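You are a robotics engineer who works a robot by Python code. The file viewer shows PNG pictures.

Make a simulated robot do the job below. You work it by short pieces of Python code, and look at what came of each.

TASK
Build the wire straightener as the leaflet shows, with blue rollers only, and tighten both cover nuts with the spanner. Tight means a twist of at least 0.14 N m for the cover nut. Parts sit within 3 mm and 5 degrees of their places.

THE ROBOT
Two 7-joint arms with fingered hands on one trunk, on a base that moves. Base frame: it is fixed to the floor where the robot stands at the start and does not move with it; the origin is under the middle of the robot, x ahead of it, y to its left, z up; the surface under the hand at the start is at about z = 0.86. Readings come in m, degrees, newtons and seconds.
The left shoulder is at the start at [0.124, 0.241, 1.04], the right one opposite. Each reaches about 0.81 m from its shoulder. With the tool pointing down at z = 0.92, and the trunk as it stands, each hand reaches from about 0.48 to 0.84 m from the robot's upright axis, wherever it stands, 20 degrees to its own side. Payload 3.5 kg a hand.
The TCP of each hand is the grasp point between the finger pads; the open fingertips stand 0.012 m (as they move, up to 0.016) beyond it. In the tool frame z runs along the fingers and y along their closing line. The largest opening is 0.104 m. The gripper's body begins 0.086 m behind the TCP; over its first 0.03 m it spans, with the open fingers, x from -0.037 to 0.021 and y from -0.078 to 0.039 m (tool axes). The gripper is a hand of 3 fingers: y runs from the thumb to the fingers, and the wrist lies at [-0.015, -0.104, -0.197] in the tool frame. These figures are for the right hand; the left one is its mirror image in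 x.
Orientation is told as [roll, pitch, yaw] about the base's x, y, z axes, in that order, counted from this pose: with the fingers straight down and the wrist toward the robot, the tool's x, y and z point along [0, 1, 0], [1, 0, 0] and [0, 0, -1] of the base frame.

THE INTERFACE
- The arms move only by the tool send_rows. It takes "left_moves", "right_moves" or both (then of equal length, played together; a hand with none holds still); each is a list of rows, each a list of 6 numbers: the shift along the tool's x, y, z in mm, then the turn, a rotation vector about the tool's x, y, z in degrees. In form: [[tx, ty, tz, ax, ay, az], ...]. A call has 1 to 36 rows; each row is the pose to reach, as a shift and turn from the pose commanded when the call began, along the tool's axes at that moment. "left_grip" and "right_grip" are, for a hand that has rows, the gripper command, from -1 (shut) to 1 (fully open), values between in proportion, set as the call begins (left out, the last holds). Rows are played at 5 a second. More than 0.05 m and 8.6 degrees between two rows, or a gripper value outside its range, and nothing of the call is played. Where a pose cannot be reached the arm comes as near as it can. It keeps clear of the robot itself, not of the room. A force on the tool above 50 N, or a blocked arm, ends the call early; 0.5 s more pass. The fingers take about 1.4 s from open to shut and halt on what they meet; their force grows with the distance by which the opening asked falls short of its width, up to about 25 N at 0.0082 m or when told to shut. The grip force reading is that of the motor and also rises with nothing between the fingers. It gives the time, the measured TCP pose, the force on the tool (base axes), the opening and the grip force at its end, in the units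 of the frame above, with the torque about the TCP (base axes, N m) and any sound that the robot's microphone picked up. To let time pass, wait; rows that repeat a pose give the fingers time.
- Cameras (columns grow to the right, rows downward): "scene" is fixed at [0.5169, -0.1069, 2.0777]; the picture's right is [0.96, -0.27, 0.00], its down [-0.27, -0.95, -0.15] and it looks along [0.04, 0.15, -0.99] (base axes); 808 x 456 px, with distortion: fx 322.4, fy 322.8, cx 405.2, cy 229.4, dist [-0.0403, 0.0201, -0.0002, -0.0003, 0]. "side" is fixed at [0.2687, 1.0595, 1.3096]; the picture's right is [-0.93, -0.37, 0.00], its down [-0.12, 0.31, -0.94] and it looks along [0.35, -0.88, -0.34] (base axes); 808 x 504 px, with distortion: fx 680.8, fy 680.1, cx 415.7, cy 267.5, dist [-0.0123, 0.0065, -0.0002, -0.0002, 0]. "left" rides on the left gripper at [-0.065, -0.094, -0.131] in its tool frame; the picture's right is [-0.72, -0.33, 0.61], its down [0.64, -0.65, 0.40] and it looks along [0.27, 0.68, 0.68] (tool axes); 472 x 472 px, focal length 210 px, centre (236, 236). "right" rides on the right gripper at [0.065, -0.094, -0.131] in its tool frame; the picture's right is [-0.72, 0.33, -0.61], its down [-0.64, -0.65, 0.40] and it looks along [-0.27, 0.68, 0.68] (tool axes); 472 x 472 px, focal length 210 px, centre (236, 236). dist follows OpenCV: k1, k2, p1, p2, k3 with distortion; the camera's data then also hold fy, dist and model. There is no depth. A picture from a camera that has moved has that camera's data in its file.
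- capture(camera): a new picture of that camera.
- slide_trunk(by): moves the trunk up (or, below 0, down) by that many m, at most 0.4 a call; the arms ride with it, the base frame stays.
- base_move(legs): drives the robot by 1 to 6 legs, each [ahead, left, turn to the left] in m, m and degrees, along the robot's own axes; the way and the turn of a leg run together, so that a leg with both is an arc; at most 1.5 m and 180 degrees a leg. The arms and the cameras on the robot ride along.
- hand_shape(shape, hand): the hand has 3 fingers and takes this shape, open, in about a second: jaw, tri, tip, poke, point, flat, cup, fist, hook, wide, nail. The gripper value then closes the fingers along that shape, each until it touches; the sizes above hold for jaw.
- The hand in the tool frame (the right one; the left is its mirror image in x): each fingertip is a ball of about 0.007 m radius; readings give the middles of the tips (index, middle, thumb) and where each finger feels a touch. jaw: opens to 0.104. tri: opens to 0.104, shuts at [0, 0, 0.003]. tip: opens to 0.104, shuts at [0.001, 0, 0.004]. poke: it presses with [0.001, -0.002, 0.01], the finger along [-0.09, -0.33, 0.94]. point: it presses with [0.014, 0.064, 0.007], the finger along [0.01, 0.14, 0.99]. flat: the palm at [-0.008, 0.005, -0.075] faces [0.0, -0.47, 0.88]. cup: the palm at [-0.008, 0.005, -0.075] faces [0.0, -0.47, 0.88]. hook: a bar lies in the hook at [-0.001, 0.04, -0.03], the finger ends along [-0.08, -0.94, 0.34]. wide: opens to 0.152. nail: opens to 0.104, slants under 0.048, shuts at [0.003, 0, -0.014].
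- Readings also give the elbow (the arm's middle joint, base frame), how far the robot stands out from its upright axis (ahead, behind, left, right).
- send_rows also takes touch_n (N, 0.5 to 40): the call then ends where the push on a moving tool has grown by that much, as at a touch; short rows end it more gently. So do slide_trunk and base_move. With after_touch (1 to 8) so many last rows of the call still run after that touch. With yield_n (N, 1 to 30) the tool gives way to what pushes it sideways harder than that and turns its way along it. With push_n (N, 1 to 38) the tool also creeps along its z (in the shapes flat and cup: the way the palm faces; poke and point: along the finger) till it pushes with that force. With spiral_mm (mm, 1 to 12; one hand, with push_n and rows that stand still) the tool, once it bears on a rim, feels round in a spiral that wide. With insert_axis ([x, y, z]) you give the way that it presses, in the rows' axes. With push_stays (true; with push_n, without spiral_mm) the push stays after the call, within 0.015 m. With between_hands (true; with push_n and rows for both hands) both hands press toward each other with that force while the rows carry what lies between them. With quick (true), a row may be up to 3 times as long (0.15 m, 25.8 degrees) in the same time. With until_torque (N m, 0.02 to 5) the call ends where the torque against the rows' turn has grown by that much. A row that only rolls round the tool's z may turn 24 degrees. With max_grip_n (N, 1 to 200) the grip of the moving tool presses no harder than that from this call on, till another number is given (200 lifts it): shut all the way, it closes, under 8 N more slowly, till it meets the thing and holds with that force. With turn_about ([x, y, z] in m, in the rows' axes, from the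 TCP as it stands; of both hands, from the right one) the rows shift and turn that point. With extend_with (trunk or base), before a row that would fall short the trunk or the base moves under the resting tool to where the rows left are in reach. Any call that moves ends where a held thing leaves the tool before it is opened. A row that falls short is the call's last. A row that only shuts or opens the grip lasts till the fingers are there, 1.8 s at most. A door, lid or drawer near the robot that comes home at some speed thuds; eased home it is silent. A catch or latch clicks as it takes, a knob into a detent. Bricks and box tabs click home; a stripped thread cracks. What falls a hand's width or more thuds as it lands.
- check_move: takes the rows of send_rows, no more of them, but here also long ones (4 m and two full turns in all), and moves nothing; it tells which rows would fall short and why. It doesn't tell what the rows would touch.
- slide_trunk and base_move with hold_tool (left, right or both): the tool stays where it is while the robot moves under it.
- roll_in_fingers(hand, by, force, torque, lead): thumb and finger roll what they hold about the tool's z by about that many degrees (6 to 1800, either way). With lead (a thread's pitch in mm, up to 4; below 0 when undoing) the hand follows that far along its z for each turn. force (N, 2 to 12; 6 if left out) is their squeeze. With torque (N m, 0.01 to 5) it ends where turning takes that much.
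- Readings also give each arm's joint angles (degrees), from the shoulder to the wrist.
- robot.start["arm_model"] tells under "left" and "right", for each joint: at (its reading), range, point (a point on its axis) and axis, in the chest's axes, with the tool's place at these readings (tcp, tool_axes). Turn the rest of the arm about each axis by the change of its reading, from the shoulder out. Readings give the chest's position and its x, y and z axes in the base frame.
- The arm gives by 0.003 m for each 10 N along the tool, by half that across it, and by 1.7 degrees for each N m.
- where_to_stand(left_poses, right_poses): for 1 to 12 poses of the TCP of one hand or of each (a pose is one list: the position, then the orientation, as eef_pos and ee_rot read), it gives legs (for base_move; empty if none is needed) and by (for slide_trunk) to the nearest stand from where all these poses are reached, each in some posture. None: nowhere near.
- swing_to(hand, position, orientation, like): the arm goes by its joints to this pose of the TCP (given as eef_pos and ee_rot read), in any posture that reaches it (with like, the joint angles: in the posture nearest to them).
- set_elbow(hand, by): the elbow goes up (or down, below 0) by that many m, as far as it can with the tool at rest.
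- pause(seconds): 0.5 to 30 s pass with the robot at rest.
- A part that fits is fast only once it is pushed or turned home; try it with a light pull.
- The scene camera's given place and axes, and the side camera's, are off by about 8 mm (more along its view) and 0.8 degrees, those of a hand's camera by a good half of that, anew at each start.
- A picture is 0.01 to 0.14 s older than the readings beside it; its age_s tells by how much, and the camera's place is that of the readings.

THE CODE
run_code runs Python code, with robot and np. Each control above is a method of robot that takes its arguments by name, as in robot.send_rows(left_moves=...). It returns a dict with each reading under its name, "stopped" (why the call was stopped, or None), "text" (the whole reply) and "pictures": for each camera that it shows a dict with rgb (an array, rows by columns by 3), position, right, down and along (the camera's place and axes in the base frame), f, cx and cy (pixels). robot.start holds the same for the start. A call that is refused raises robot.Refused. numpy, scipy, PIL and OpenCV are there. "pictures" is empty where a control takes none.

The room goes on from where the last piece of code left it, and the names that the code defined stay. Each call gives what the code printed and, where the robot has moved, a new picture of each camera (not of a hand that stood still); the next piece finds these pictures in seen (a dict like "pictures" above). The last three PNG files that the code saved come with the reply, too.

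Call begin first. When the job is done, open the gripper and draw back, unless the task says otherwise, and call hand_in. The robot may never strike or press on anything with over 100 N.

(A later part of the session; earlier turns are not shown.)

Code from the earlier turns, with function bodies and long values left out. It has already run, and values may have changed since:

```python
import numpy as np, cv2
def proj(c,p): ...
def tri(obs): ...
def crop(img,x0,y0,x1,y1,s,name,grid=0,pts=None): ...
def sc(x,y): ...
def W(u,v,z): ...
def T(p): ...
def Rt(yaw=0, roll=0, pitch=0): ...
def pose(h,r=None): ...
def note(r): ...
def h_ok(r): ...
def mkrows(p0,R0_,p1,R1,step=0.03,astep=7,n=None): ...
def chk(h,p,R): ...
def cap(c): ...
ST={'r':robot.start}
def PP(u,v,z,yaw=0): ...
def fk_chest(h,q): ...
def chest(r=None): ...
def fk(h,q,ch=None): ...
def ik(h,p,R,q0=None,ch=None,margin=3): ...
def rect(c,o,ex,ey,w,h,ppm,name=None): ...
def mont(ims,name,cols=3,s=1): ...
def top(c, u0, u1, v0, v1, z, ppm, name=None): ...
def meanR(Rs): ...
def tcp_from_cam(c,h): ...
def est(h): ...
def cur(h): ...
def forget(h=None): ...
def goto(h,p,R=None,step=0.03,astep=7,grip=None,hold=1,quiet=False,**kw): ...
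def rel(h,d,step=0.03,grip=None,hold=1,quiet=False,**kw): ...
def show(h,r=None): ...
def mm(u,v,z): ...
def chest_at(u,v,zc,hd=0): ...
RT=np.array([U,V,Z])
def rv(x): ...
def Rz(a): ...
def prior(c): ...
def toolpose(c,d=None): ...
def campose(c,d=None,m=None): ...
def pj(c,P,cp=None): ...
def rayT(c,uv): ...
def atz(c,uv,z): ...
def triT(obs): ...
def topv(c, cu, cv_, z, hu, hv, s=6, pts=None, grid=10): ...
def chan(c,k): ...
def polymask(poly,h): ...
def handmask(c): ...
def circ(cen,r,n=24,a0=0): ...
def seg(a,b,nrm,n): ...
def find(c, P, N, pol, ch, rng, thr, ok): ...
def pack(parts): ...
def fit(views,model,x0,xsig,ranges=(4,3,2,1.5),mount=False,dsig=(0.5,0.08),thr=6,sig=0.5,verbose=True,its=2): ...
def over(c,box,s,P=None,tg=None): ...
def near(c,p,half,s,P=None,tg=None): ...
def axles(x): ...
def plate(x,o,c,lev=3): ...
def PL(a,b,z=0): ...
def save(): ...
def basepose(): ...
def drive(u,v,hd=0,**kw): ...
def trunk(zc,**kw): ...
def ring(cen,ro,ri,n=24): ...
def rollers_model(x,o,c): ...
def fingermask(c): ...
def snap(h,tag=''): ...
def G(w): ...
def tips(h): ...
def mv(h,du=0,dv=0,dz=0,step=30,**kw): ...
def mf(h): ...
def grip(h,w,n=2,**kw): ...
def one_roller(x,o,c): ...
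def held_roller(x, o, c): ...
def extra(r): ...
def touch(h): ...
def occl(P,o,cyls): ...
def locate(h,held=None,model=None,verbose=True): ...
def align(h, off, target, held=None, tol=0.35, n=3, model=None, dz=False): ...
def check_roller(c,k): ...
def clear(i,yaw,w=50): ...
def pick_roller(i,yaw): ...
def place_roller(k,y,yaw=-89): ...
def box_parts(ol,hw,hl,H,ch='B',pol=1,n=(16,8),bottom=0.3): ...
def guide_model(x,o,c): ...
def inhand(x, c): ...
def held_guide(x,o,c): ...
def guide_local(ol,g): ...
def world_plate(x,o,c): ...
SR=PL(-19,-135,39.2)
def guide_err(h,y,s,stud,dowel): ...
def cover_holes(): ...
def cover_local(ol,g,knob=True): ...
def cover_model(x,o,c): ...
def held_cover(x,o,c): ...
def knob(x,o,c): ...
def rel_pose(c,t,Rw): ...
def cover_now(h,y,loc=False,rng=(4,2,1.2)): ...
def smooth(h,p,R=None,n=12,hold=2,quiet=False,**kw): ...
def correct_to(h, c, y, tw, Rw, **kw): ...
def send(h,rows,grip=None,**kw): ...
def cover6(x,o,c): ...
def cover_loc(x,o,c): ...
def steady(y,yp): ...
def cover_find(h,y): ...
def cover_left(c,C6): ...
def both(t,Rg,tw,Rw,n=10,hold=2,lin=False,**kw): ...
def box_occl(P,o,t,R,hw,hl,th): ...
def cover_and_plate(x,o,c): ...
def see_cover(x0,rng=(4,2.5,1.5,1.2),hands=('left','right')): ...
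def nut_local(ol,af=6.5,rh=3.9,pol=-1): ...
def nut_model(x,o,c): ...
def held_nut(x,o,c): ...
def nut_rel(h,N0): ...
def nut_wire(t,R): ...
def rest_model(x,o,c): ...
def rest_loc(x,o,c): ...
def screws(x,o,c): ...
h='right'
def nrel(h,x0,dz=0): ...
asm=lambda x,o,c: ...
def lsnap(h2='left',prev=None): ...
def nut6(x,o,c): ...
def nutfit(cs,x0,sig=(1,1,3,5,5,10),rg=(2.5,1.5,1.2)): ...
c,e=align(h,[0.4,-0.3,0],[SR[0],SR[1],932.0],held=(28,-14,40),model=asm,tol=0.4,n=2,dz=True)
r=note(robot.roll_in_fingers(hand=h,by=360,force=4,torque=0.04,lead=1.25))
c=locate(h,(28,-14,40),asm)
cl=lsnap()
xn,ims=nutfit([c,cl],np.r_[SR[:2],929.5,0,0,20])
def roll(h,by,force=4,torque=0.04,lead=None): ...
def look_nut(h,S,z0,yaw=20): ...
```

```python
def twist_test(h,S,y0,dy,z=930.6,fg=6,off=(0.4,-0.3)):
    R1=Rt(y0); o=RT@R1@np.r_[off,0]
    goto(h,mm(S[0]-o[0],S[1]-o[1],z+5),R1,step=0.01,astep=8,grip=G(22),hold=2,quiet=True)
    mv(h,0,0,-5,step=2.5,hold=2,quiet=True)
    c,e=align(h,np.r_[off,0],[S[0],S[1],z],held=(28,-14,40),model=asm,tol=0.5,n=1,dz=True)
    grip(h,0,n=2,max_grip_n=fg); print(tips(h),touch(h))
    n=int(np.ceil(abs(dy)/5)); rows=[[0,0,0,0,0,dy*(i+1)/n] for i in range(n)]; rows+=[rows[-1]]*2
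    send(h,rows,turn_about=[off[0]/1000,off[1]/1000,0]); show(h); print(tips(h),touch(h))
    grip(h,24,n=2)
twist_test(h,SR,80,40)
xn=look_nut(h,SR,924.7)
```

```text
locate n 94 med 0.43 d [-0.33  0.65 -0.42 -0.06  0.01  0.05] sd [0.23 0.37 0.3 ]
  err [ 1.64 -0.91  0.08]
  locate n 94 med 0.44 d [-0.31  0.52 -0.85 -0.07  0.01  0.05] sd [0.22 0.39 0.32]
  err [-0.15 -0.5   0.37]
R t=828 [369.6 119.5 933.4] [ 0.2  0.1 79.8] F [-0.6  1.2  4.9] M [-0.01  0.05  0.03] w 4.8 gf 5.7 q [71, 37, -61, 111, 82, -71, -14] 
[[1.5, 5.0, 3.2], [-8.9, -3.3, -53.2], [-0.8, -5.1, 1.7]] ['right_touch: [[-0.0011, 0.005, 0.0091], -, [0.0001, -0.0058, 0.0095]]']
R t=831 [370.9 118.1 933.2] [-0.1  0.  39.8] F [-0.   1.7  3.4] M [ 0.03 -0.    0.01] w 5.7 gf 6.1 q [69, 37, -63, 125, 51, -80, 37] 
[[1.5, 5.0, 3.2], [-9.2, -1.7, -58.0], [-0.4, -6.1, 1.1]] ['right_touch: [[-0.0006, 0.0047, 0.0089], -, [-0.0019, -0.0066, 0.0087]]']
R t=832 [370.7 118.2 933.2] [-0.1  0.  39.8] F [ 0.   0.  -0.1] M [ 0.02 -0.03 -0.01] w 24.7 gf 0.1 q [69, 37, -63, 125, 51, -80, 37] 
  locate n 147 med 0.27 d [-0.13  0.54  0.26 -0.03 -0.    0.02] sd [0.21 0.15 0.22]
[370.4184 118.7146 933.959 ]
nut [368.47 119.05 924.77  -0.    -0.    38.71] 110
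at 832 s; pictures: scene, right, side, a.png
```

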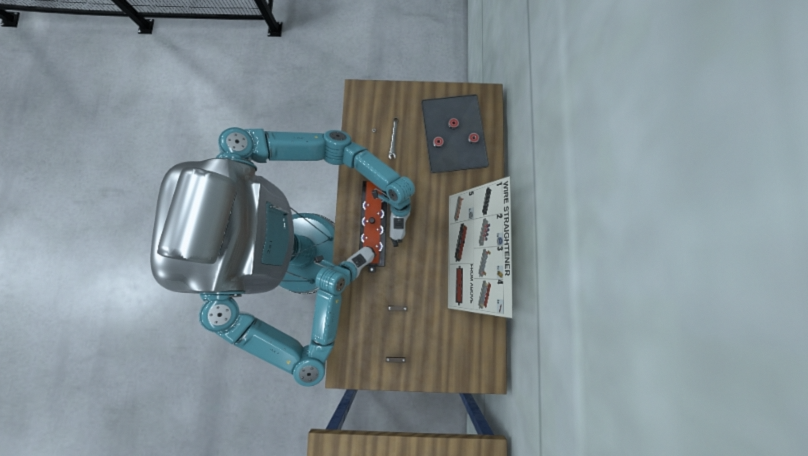

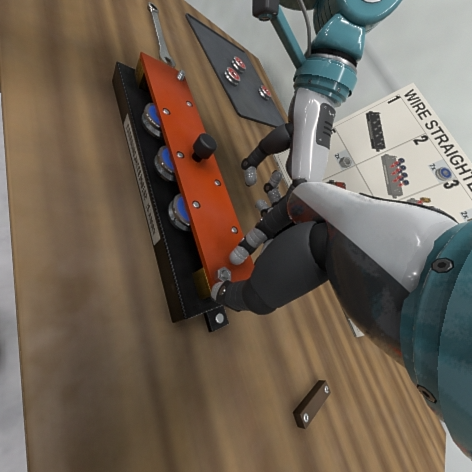

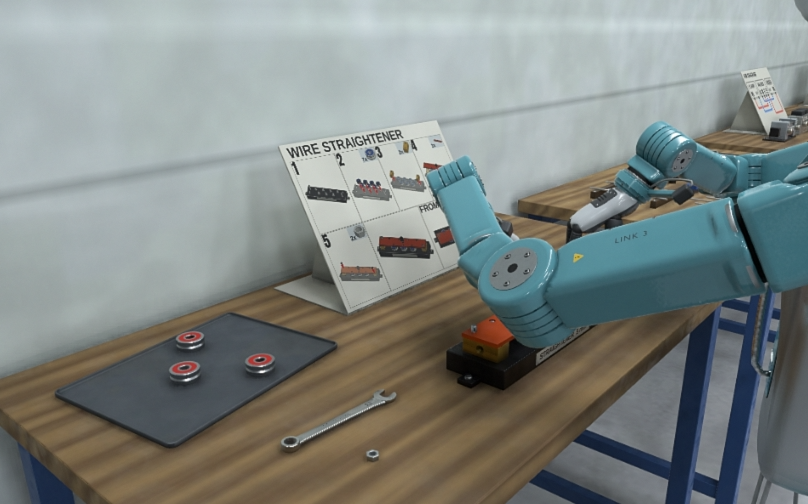

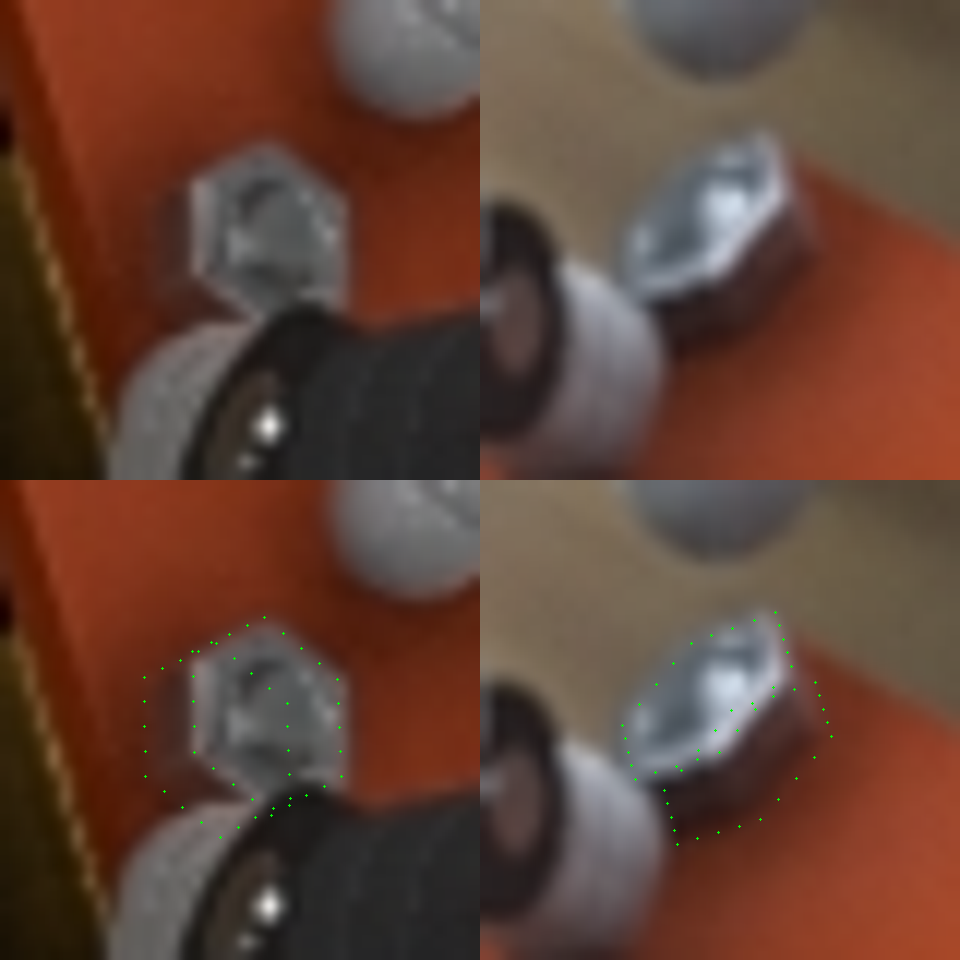

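```python
a=xn[5]%60
for k in range(3):
    y0=a+60*np.floor((102-a)/60); dy=min(75,y0-18)
    if abs(dy%60)<10 or abs(dy%60)>50: dy=45 if dy<75 else 75
    twist_test(h,SR,y0,dy,fg=4)
    xn=look_nut(h,SR,924.7); got=(a-xn[5]-dy+30)%60-30
    print('== stroke',round(dy,1),'nut lag',round(got,1),'angle',round(xn[5]%60,1),'top',round(xn[2],2)); a=xn[5]%60
    if abs(got)>8: break
```

```text
locate n 39 med 0.19 d [ 0.25  0.14  0.03 -0.01 -0.   -0.  ] sd [0.23 0.52 0.32]
  err [ 1.29 -0.52 -0.42]
  locate n 44 med 0.21 d [-0.38 -0.03  0.04 -0.01 -0.    0.02] sd [0.22 0.51 0.32]
  err [ 0.46  1.14 -0.55]
R t=838 [368.8 118.3 933. ] [ 0.2  0.3 98.5] F [-0.5  0.5  4.6] M [-0.01 -0.06 -0.02] w 9.2 gf 4.0 q [73, 33, -61, 102, 93, -77, -37] 
[[0.8, 6.2, 1.8], [-7.9, -4.1, -52.6], [0.2, -6.9, 1.7]] ['right_touch: [[0.0015, 0.0054, 0.0078], -, [0.0004, -0.0067, 0.0078]]']
R t=842 [370.2 118.4 933.5] [-0.1 -0.1 23.6] F [1.3 1.7 4.8] M [ 0.05 -0.02 -0.01] w 9.1 gf 3.7 q [69, 33, -64, 128, 41, -91, 55] 
[[2.5, 6.2, 1.5], [-7.7, -3.0, -55.3], [-0.3, -7.1, 0.0]] ['right_touch: [[0.0008, 0.005, 0.0076], -, [-0.0002, -0.0071, 0.0081]]']
R t=843 [370.3 118.3 933.5] [-0.1 -0.1 23.5] F [-0.1  0.8  0.4] M [ 0.02  0.01 -0.02] w 22.4 gf 0.1 q [69, 33, -64, 128, 41, -91, 56] 
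  locate n 150 med 0.32 d [-0.15  0.33  0.21 -0.01  0.01  0.02] sd [0.2  0.13 0.2 ]
[370.5218 118.978  933.8332]
nut [369.03 119.11 924.77  -0.    -0.    56.27] 129
== stroke 75 nut lag 27.4 angle 56.3 top 924.77
at 843 s; pictures: scene, right, side, a.png
```

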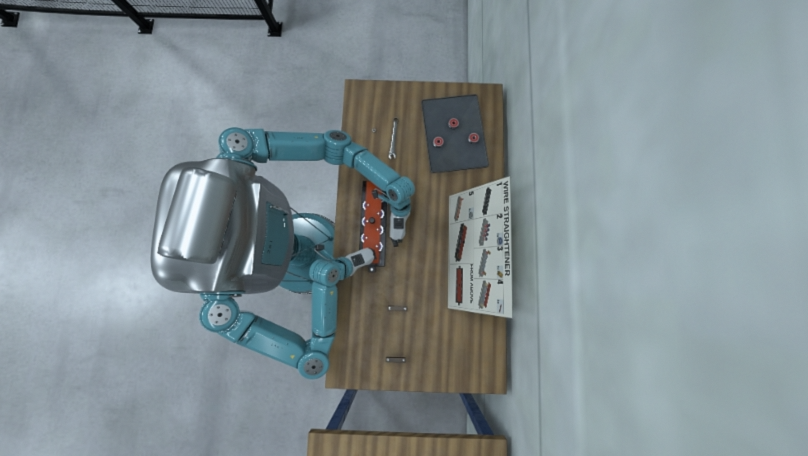

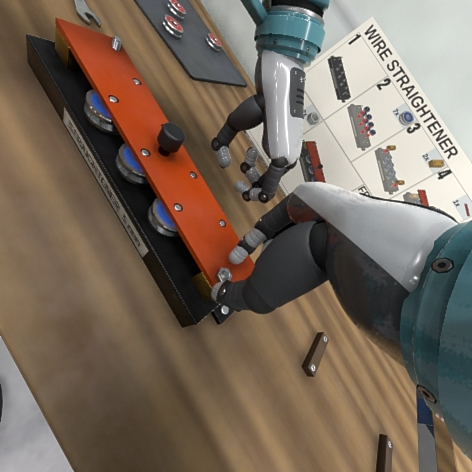

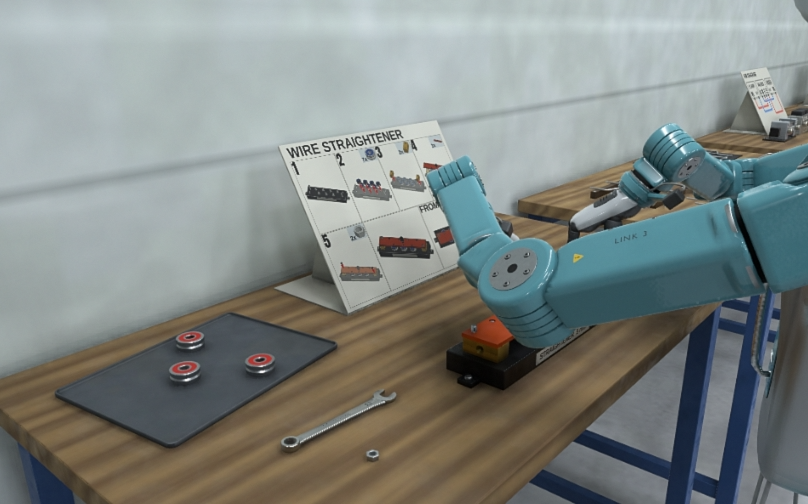

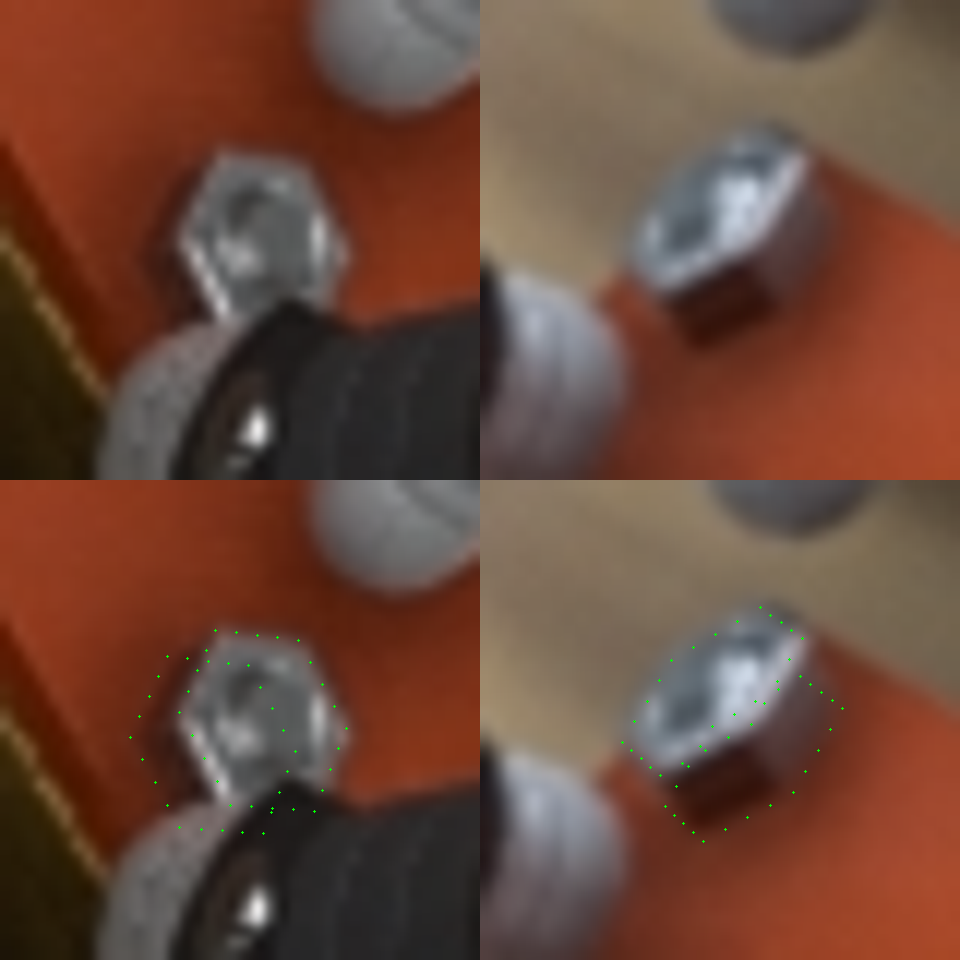

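```python
twist_test(h,SR,a,32,fg=5)
xn=look_nut(h,SR,924.7); print('angle before',a,'after',xn[5]%60)
```

```text
locate n 120 med 0.25 d [ 0.56  0.39  0.13 -0.04 -0.    0.02] sd [0.25 0.31 0.3 ]
  err [ 0.73 -0.87 -0.44]
  locate n 125 med 0.31 d [ 0.17  0.27 -0.45 -0.05  0.    0.01] sd [0.25 0.31 0.29]
  err [-0.5   0.99  0.13]
R t=848 [370.5 118.3 933.5] [ 0.   0.  56.1] F [2.3 2.1 6.1] M [0.06 0.01 0.  ] w 5.1 gf 5.9 q [69, 39, -61, 121, 63, -72, 17] 
[[1.8, 4.8, 3.5], [-8.3, -3.3, -53.2], [1.1, -6.2, 1.0]] ['right_touch: [[0.0006, 0.0052, 0.0093], -, [-0.0002, -0.005, 0.0074]]']
R t=850 [370.7 118.2 933.4] [-0.   0.2 24.3] F [ 3.  -1.1  3. ] M [ 0.04 -0.01  0.03] w 4.6 gf 4.5 q [69, 33, -64, 127, 42, -91, 55] 
[[1.8, 4.8, 3.5], [-8.9, -3.2, -56.8], [-0.6, -5.3, 1.5]] ['right_touch: [[0.0002, 0.005, 0.0095], -, [-0.002, -0.0059, 0.0087]]']
R t=852 [370.6 118.7 933.5] [ 0.   0.3 24.3] F [-0.3 -0.5 -0.3] M [-0.02 -0.02 -0.01] w 24.9 gf 0.1 q [69, 33, -64, 127, 42, -91, 55] 
  locate n 152 med 0.38 d [-0.1   0.04 -0.05 -0.04  0.01  0.02] sd [0.2  0.14 0.21]
[370.43   118.9026 933.5672]
nut [368.78 119.3  924.73  -0.    -0.    23.09] 120
angle before 56.26716466287243 after 23.085209388379447
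at 852 s; pictures: scene, side, a.png
```

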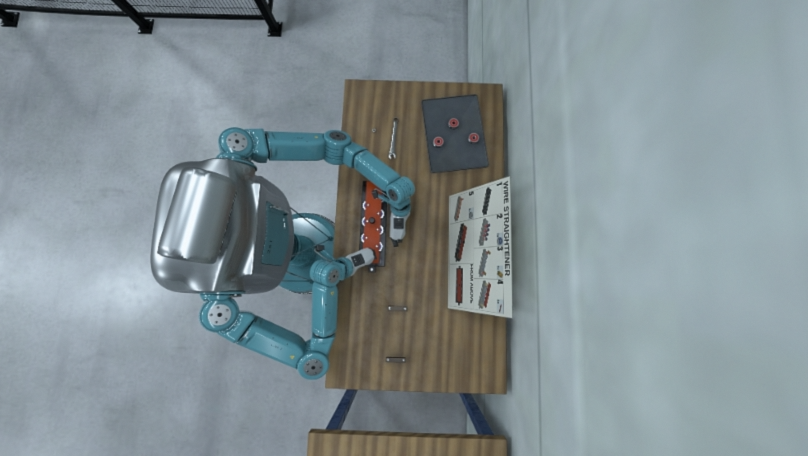

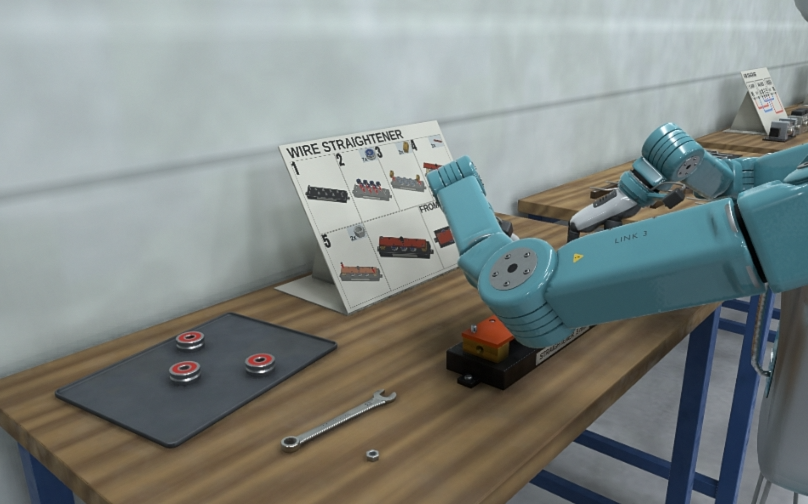

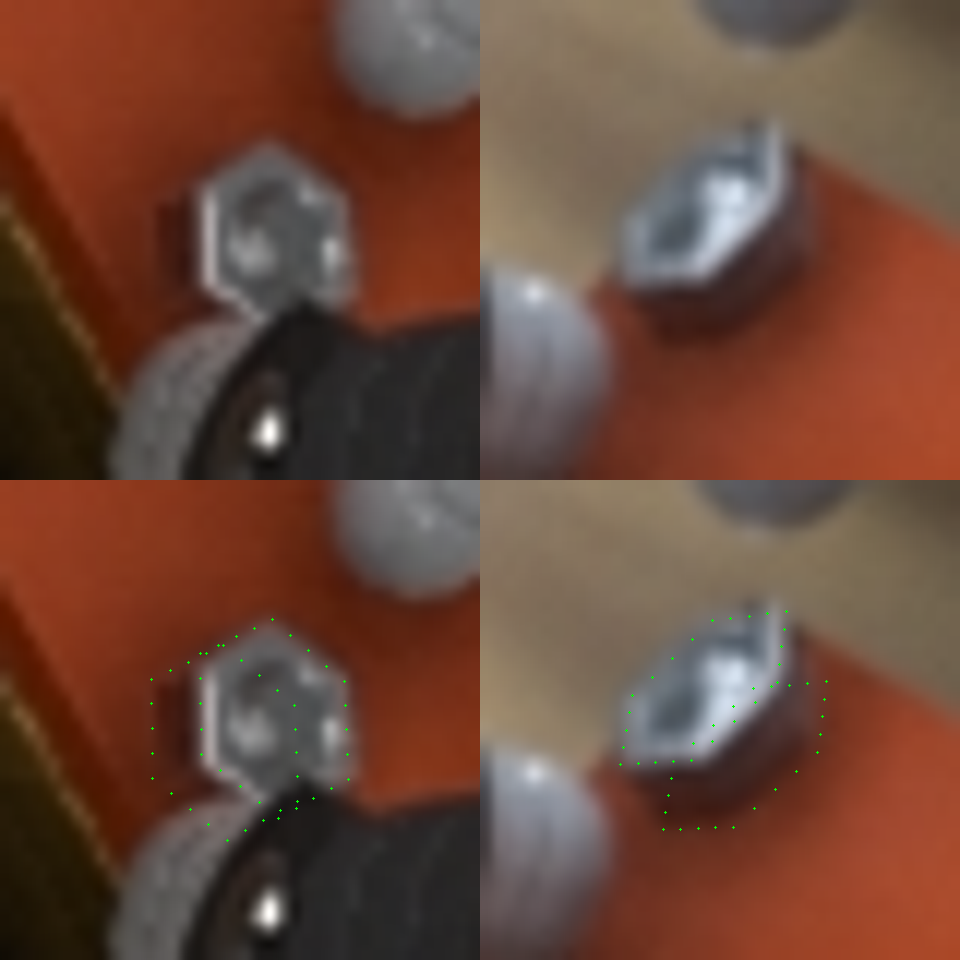

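```python
import io,contextlib
def run_down(h,S,a,nmax=8,lo=58,hi=None,fg=5,off=(0.4,-0.3)):
    for k in range(nmax):
        y0=a+60*np.ceil((lo-a)/60)
        if hi is not None and y0>hi: y0=hi
        with contextlib.redirect_stdout(io.StringIO()) as buf:
            twist_test(h,S,y0,40,fg=fg,off=off); xn=look_nut(h,S,924.5)
        ls=[l for l in buf.getvalue().split('\n') if l[:2] in('R ','L ') or '>>' in l]
        d=(a-xn[5]+8)%60-8; a=xn[5]%60
        print('from',round(y0),'turned',round(d,1),'angle',round(a,1),'top',round(xn[2],2),'|',ls[-2][:100])
        if d<12: break
    return a
a=run_down(h,SR,xn[5]%60,hi=100)
```

```text
from 83 turned 22.3 angle 0.8 top 924.51 | R t=859 [370.8 118.6 932.7] [ 0.1  0.1 42.8] F [1.7 1.6 4.5] M [ 0.06 -0.03  0.  ] w 6.6 gf 4.8 q [7
from 61 turned 26.5 angle 34.3 top 924.31 | R t=868 [370.2 118.5 932.8] [-0.3  0.2 20.7] F [ 1.2 -0.9  3. ] M [-0.02  0.03  0.04] w 7.1 gf 4.9 q
from 94 turned 39.3 angle 55.0 top 924.25 | R t=877 [370.7 119.6 933.7] [ 0.2  0.1 54.2] F [0.6 1.2 7.1] M [ 0.03 -0.01  0.  ] w 2.1 gf 5.4 q [7
from 100 turned 43.8 angle 11.2 top 923.97 | R t=887 [370.1 118.2 930.6] [-0.4  0.2 60.1] F [-0.7  0.2  4.8] M [0.01 0.03 0.04] w 7.0 gf 4.6 q [7
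from 71 turned 32.6 angle 38.6 top 923.74 | R t=895 [369.1 117.1 932.4] [-0.2 -0.2 31.3] F [1.5 0.5 6.8] M [ 0.06 -0.05 -0.01] w 5.5 gf 4.9 q [6
from 99 turned 28.8 angle 9.8 top 923.8 | R t=906 [369.8 119.2 930.6] [-0.1 -0.2 58.6] F [0.4 1.3 4.9] M [0.01 0.03 0.02] w 2.8 gf 4.2 q [70, 
from 70 turned 11.2 angle 58.6 top 924.1 | R t=915 [370.  118.7 933.1] [-0.1 -0.4 29.8] F [1.9 3.5 9.2] M [ 0.06 -0.02  0.03] w 4.5 gf 4.9 q [6
at 916 s; pictures: scene, right, side, a.png
```

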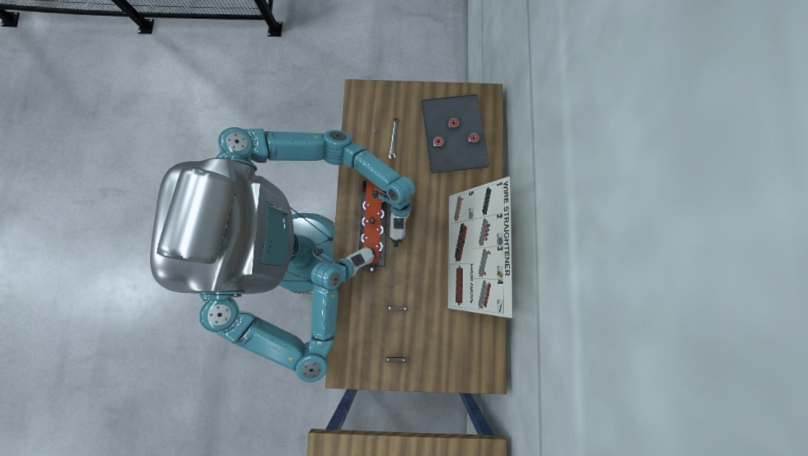

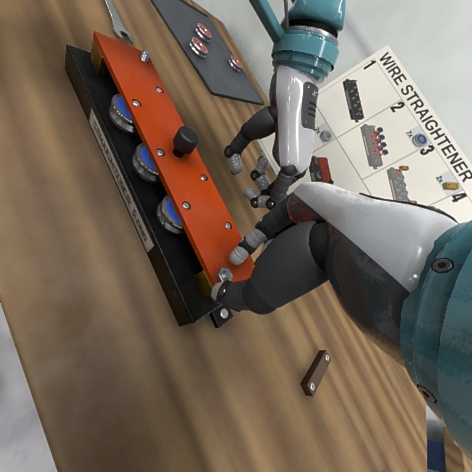

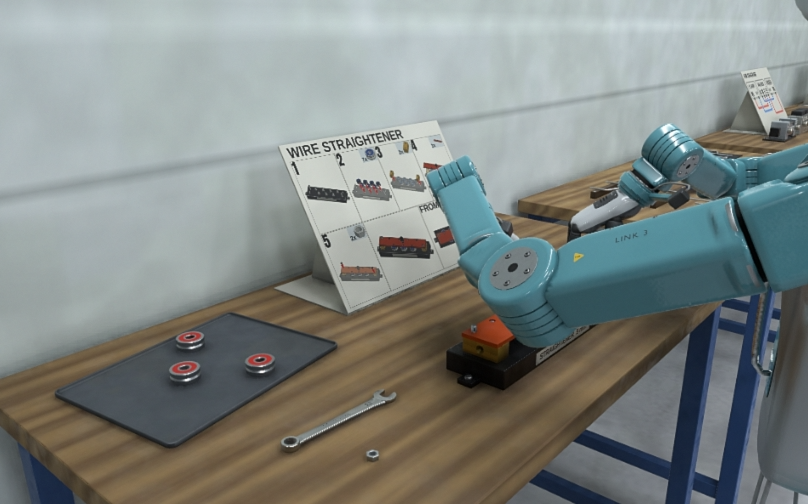

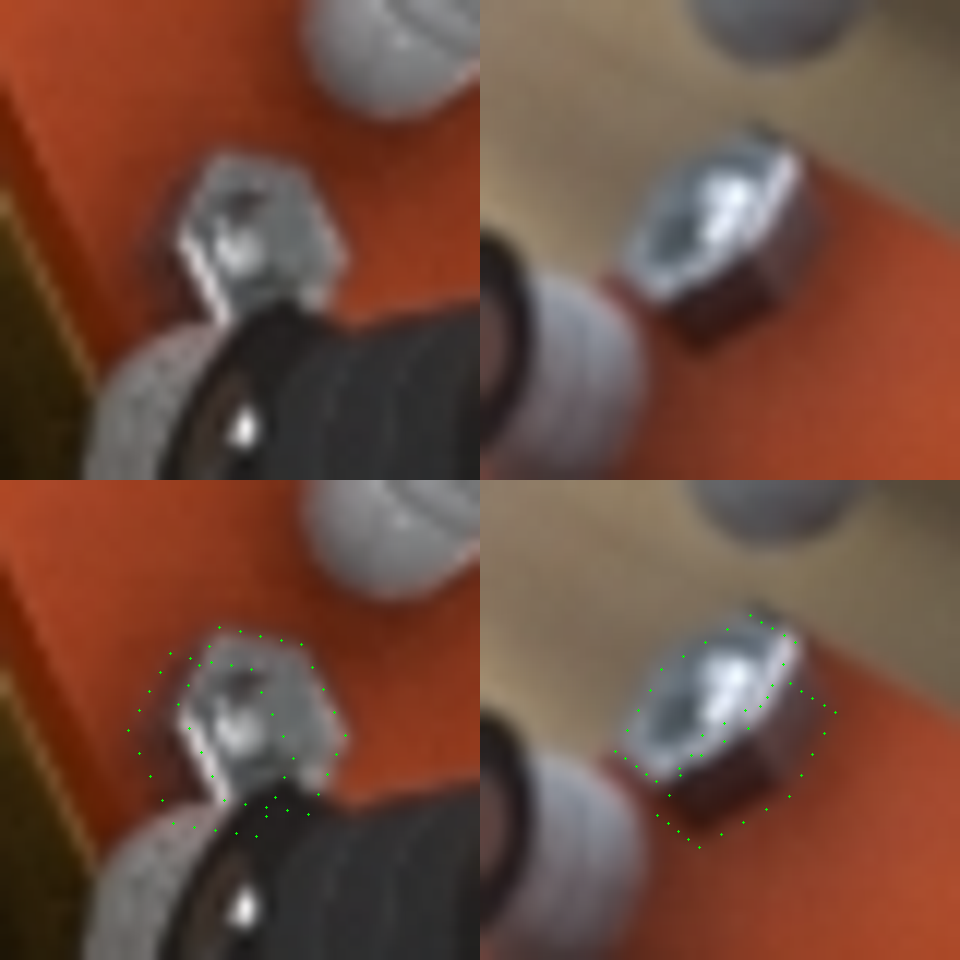

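```python
mv(h,0,0,45,step=15,hold=1,quiet=True)
note(robot.hand_shape(shape='nail',hand=h)); grip(h,23,n=2); print(tips(h))
def nail_twist(h,S,y0,dy,z=912.3,fg=6,off=(2.7,0.0)):
    R1=Rt(y0); o=RT@R1@np.r_[off,0]
    goto(h,mm(S[0]-o[0],S[1]-o[1],z+4),R1,step=0.008,astep=8,grip=G(23),hold=2,quiet=True,touch_n=6)
    c,e=align(h,np.r_[off,0],[S[0],S[1],z+4],held=(28,0,40),model=asm,tol=0.5,n=1,dz=True)
    mv(h,0,0,e[2]-4,step=2,hold=3,quiet=True); print('mean F',mf(h),touch(h))
    grip(h,0,n=2,max_grip_n=fg); print(tips(h),touch(h))
    n=int(np.ceil(abs(dy)/5)); rows=[[0,0,0,0,0,dy*(i+1)/n] for i in range(n)]; rows+=[rows[-1]]*2
    send(h,rows,turn_about=[off[0]/1000,off[1]/1000,0]); show(h); print(tips(h),touch(h))
    grip(h,24,n=2); mv(h,0,0,5,step=2.5,hold=2,quiet=True)
o=RT@Rt(a)@[2.7,0,0]; goto(h,mm(SR[0]-o[0],SR[1]-o[1],935),Rt(a),step=0.015,quiet=True)
nail_twist(h,SR,a,38)
xn=look_nut(h,SR,924.); print('angle before',a,'after',xn[5]%60)
```

```text
(off the aim by [-1.4 -2.4 -4.9] mm 0.7 deg)
R t=921 [368.  116.5 972.4] [-0.4  0.3 29.8] F [-0.6 -0.6  0.2] M [-0.02 -0.02  0.04] w 23.6 gf 0.0 q [73, 33, -60, 128, 50, -91, 49] 
[[1.9, 17.9, -14.2], [-9.0, -4.0, -47.3], [1.8, -19.7, -14.7]]
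  locate n 118 med 0.31 d [ 0.14  0.46 -0.41 -0.06  0.    0.01] sd [0.25 0.33 0.28]
  err [-0.27 -0.58 -1.03]
  locate n 124 med 0.35 d [ 0.3   0.48 -0.55 -0.07  0.01  0.02] sd [0.25 0.33 0.28]
  err [-0.36 -0.77  0.89]
mean F [0.14 0.03 0.24] []
R t=927 [371.3 117.7 913. ] [ 0.  -0.2 58.3] F [1.3 1.2 0.2] M [-0.02 -0.02  0.  ] w 8.8 gf 5.9 q [66, 39, -61, 119, 62, -70, 12] 
[[3.0, 11.1, -14.1], [-9.4, -4.3, -51.7], [2.9, -12.8, -16.0]] ['right_touch: [[0.0, 0.0046, -0.0087], -, [0.0006, -0.0084, -0.0107]]']
R t=929 [370.6 116.2 913.8] [ 0.1 -0.  20.4] F [1.2 0.1 0.4] M [-0.01  0.01  0.04] w 8.4 gf 6.5 q [63, 32, -63, 127, 36, -92, 56] 
[[3.3, 11.0, -13.1], [-9.0, -2.7, -59.3], [1.7, -13.3, -15.3]] ['right_touch: [[0.0018, 0.0061, -0.0078], -, [0.0039, -0.0083, -0.0089]]']
R t=931 [370.6 116.2 913.7] [ 0.1 -0.1 20.5] F [-0.4 -0.4 -0.3] M [-0.02 -0.01 -0.01] w 24.6 gf 0.1 q [63, 32, -63, 127, 36, -92, 56] 
  locate n 132 med 0.37 d [ 0.64 -0.12 -0.9  -0.04 -0.01  0.02] sd [0.21 0.15 0.22]
[370.3897 117.608  917.7269]
nut [369.04 119.46 924.06  -0.    -0.    39.41] 88
angle before 58.57607373068133 after 39.411090143353235
at 932 s; pictures: scene, right, side, a.png
```

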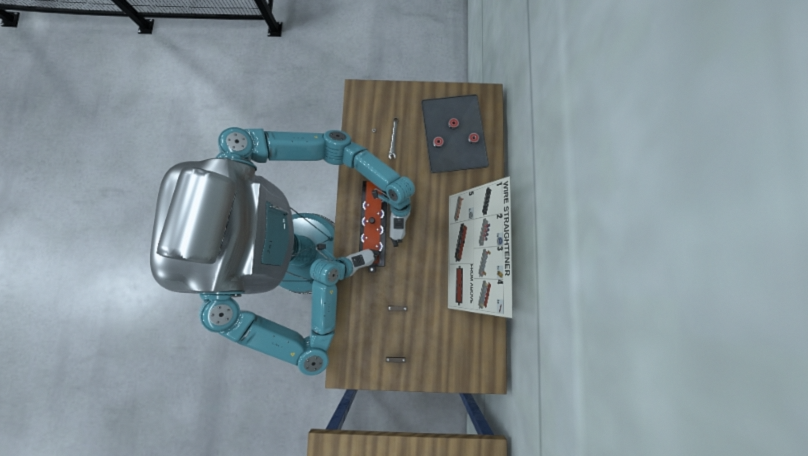

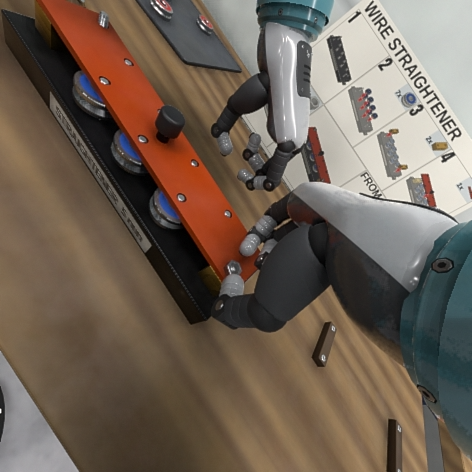

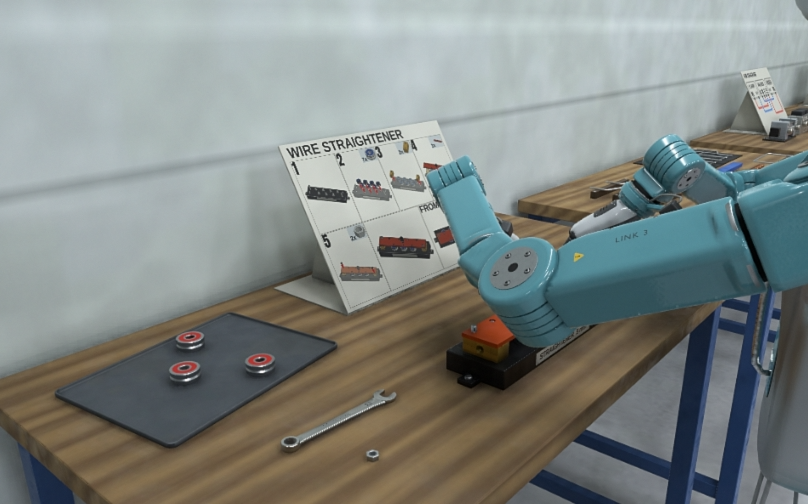

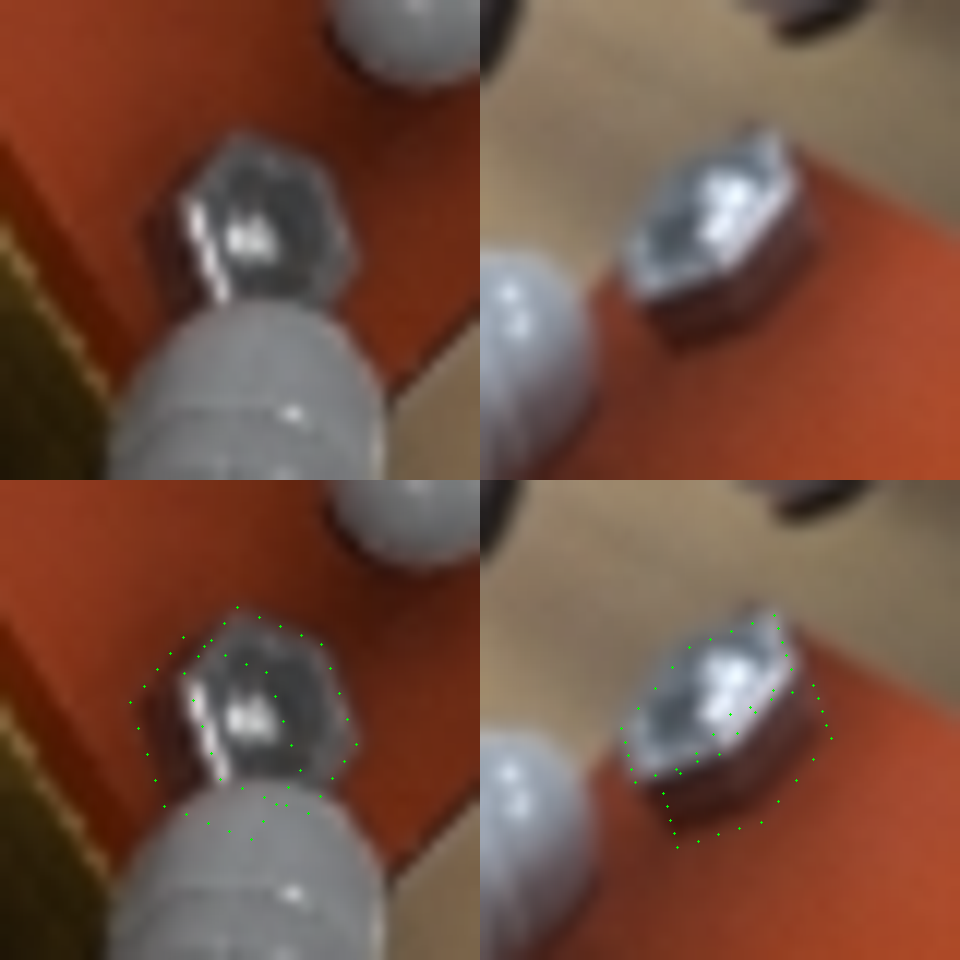

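```python
a=xn[5]%60
mv(h,0,0,6,step=3,quiet=True)
nail_twist(h,SR,a+60,38,fg=5)
goto(h,cur(h)[0],Rt(35),quiet=True,hold=2)
xn=look_nut(h,SR,924.); print('angle before',a,'after',xn[5]%60)
```

```text
locate n 34 med 0.27 d [ 0.28  0.39  0.22 -0.    0.   -0.01] sd [0.24 0.45 0.34]
  err [-1.36 -1.74  0.13]
  locate n 32 med 0.18 d [ 0.16  0.65  0.25 -0.03  0.   -0.01] sd [0.24 0.49 0.35]
  err [0.35 0.62 0.23]
mean F [-0.02  0.06 -0.03] []
R t=939 [369.5 119.3 913.3] [-0.2  0.  99.3] F [1.1 3.1 0. ] M [-0.    0.01  0.01] w 9.8 gf 5.1 q [70, 33, -61, 101, 92, -76, -40] 
[[3.3, 10.6, -13.9], [-8.7, -2.6, -53.8], [2.4, -13.0, -16.9]] ['right_touch: [[-0.0002, 0.006, -0.0085], -, [0.0001, -0.0072, -0.0091]]']
R t=941 [370.4 117.3 914.1] [-0.  -0.2 61.1] F [ 1.2  3.6 -0.2] M [-0.02  0.02 -0.01] w 9.9 gf 4.8 q [67, 39, -62, 118, 65, -69, 9] 
[[3.0, 12.1, -13.3], [-8.4, -3.2, -57.1], [2.4, -13.0, -16.9]] ['right_touch: [[0.0017, 0.0068, -0.0096], -, [0.0018, -0.0074, -0.009]]']
R t=943 [370.2 115.9 913. ] [-0.1 -0.2 61.1] F [0.8 0.6 0.3] M [-0.    0.01 -0.03] w 25.0 gf 0.0 q [67, 39, -62, 118, 65, -68, 9] 
  locate n 137 med 0.27 d [ 0.95  0.24 -0.35 -0.06 -0.    0.01] sd [0.22 0.18 0.23]
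[371.4857 117.8335 917.9805]
nut [368.88 119.52 924.08  -0.    -0.    36.23] 105
angle before 39.411090143353235 after 36.22882648125454
at 945 s; pictures: scene, right, side, a.png
```

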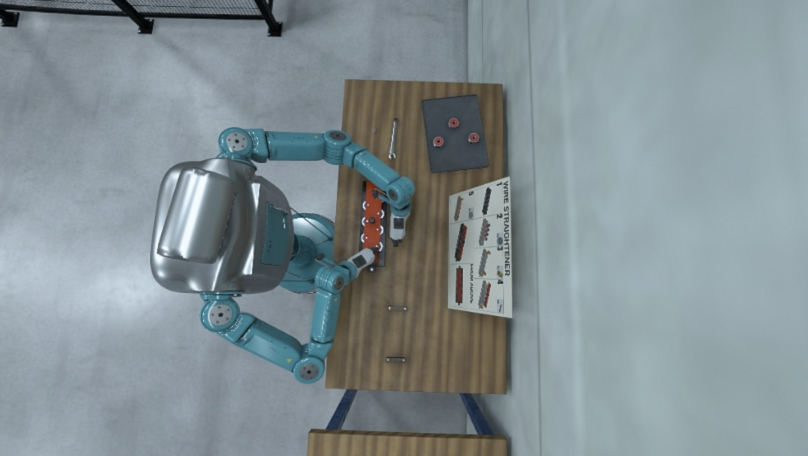

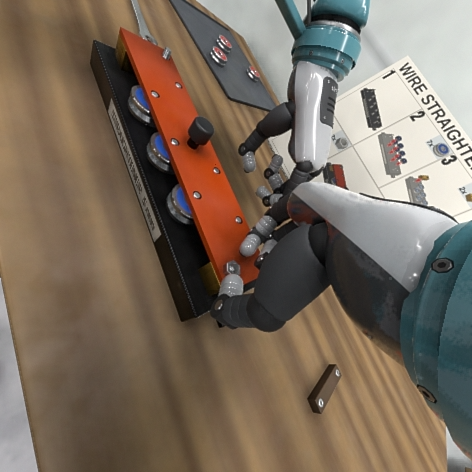

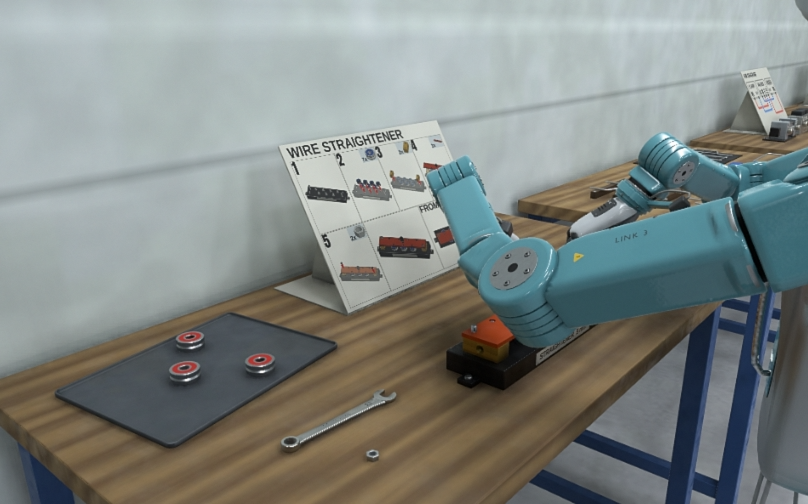

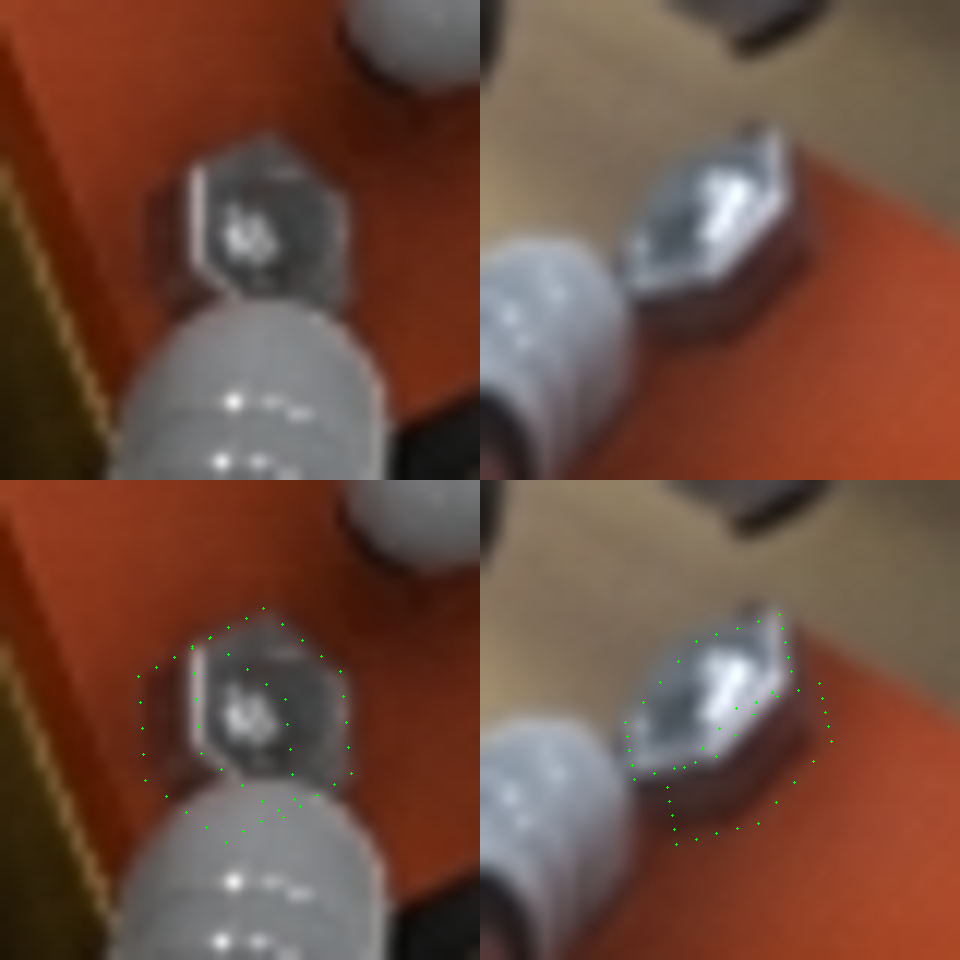

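```python
NRa=xn[5]%60
mv('right',0,0,70,step=15,hold=0)
mv('left',0,0,100,step=25,hold=0)
c0,A0=chest()
print('base',T(np.r_[ST['r']['robot x, y, heading'][:2],0]))
poses=[('left',(378,629,854),-12),('left',(378,629,854),-72),('left',(378,629,960),-12),('left',(460,612,854),-4),('left',(460,612,960),-4),('left',(411,388,915),-20),('left',(411,388,915),-80),('left',(448,453,912),-30),('left',(486,400,912),-80),('right',(500,290,900),90),('left',(406,184,912),-30),('left',(444,130,912),-80)]
for du,dv in ((0,0),(-20,110),(0,130),(0,160)):
    print(du,dv)
    for hh,P_,yw in poses:
        q,e=ik(hh,mm(*P_),Rt(yw),ch=(c0+mm(du,dv,0),A0)); print('  ',hh,P_,yw,np.round(q).astype(int),round(e,1))
```

```text
R t=947 [368.5 116.6 986.8] [ 0.1 -0.3 35. ] F [ 0.2 -0.2  0.4] M [ 0.01  0.01 -0.02] w 24.4 gf 0.1 q [73, 34, -57, 127, 55, -90, 43] 
L t=948 [477.2 214.3 999. ] [  0.1  -0.  -89.7] F [ 0.8  0.2 -0.7] M [0.02 0.04 0.  ] w 23.3 gf 0.1 q [80, 13, -47, 72, 83, -89, -40] 
base [-0.0745  0.1901  0.    ]
0 0
   left (378, 629, 854) -12 [  7  43  21 110  54 -80 -12] 0.0
   left (378, 629, 854) -72 [ 32  64 -16  79 100 -84 -75] 0.0
   left (378, 629, 960) -12 [ 20  47  24 114  59 -97  -6] 0.0
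   left (460, 612, 854) -4 [ 26  52  -7  98  50 -69   7] 0.0
   left (460, 612, 960) -4 [ 38  51  -1 102  52 -89   7] 0.0
   left (411, 388, 915) -20 [ 42  42 -29 125  43 -89  28] 0.0
   left (411, 388, 915) -80 [ 55  45 -37 101  87 -83 -40] 0.0
   left (448, 453, 912) -30 [ 41  47 -21 110  57 -80   3] 0.0
   left (486, 400, 912) -80 [ 65  36 -39  77  85 -87 -53] 0.0
   right (500, 290, 900) 90 [ 84 -11 -63  32  87 -70 -56] 0.0
   left (406, 184, 912) -30 [ 65  19 -63 112  36 -88  45] 0.0
   left (444, 130, 912) -80 [ 71   9 -57  80  70 -75 -22] 0.0
-20 110
   left (378, 629, 854) -12 [ 21  64 -20 119  49 -63  26] 0.0
   left (378, 629, 854) -72 [ 35  55 -19  93  90 -81 -57] 0.0
   left (378, 629, 960) -12 [ 30  54  -3 124  56 -90  19] 0.0
   left (460, 612, 854) -4 [ 37  45 -24 104  39 -74  24] 0.0
   left (460, 612, 960) -4 [ 48  42 -17 108  43 -93  22] 0.0
   left (411, 388, 915) -20 [ 58  29 -51 116  35 -91  41] 0.0
   left (411, 388, 915) -80 [ 63  30 -46  96  78 -81 -30] 0.0
   left (448, 453, 912) -30 [ 52  33 -36 108  46 -84  15] 0.0
   left (486, 400, 912) -80 [ 71  23 -47  71  80 -81 -45] 0.0
   right (500, 290, 900) 90 [ 81   6 -61  46  89 -75 -59] 0.0
   left (406, 184, 912) -30 [ 73   0 -70  90  34 -83  48] 0.0
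   left (444, 130, 912) -80 [ 82 -12 -67  49  76 -64 -28] 0.0
0 130
   left (378, 629, 854) -12 [ 27  72 -32 125  46 -59  38] 0.0
   left (378, 629, 854) -72 [ 35  62 -28 101  94 -71 -52] 0.0
   left (378, 629, 960) -12 [ 28  55  -3 130  56 -91  25] 0.0
   left (460, 612, 854) -4 [ 34  45 -24 110  36 -77  28] 0.0
   left (460, 612, 960) -4 [ 45  41 -16 114  41 -97  25] 0.0
   left (411, 388, 915) -20 [ 60  28 -55 120  34 -93  47] 0.0
   left (411, 388, 915) -80 [ 61  29 -47 101  75 -81 -25] 0.0
   left (448, 453, 912) -30 [ 51  32 -37 113  43 -86  19] 0.0
   left (486, 400, 912) -80 [ 69  23 -48  78  78 -80 -39] 0.0
   right (500, 290, 900) 90 [ 79  13 -62  59  90 -75 -53] 0.0
   left (406, 184, 912) -30 [ 74  -2 -74  91  34 -84  53] 0.0
   left (444, 130, 912) -80 [ 83 -12 -72  52  78 -61 -22] 0.0
0 160
   left (378, 629, 854) -12 [ 21  58 -21 127  41 -71  33] 0.0
   left (378, 629, 854) -72 [ 39  61 -33 104  92 -69 -47] 0.0
   left (378, 629, 960) -12 [ 33  51  -9 132  52 -95  29] 0.0
   left (460, 612, 854) -4 [ 36  41 -26 111  32 -80  30] 0.0
   left (460, 612, 960) -4 [ 48  38 -21 116  39 -98  29] 0.0
   left (411, 388, 915) -20 [ 63  24 -60 117  33 -93  51] 0.0
   left (411, 388, 915) -80 [ 63  25 -49  99  73 -81 -22] 0.0
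   left (448, 453, 912) -30 [ 55  30 -44 112  42 -86  24] 0.0
   left (486, 400, 912) -80 [ 70  19 -49  77  77 -79 -37] 0.0
   right (500, 290, 900) 90 [ 79  18 -63  62  93 -75 -55] 0.0
   left (406, 184, 912) -30 [ 77  -7 -76  84  36 -81  55] 0.0
   left (444, 130, 912) -80 [ 86 -20 -75  39  83 -58 -26] 0.0
at 948 s; pictures: scene, right, left, side
```

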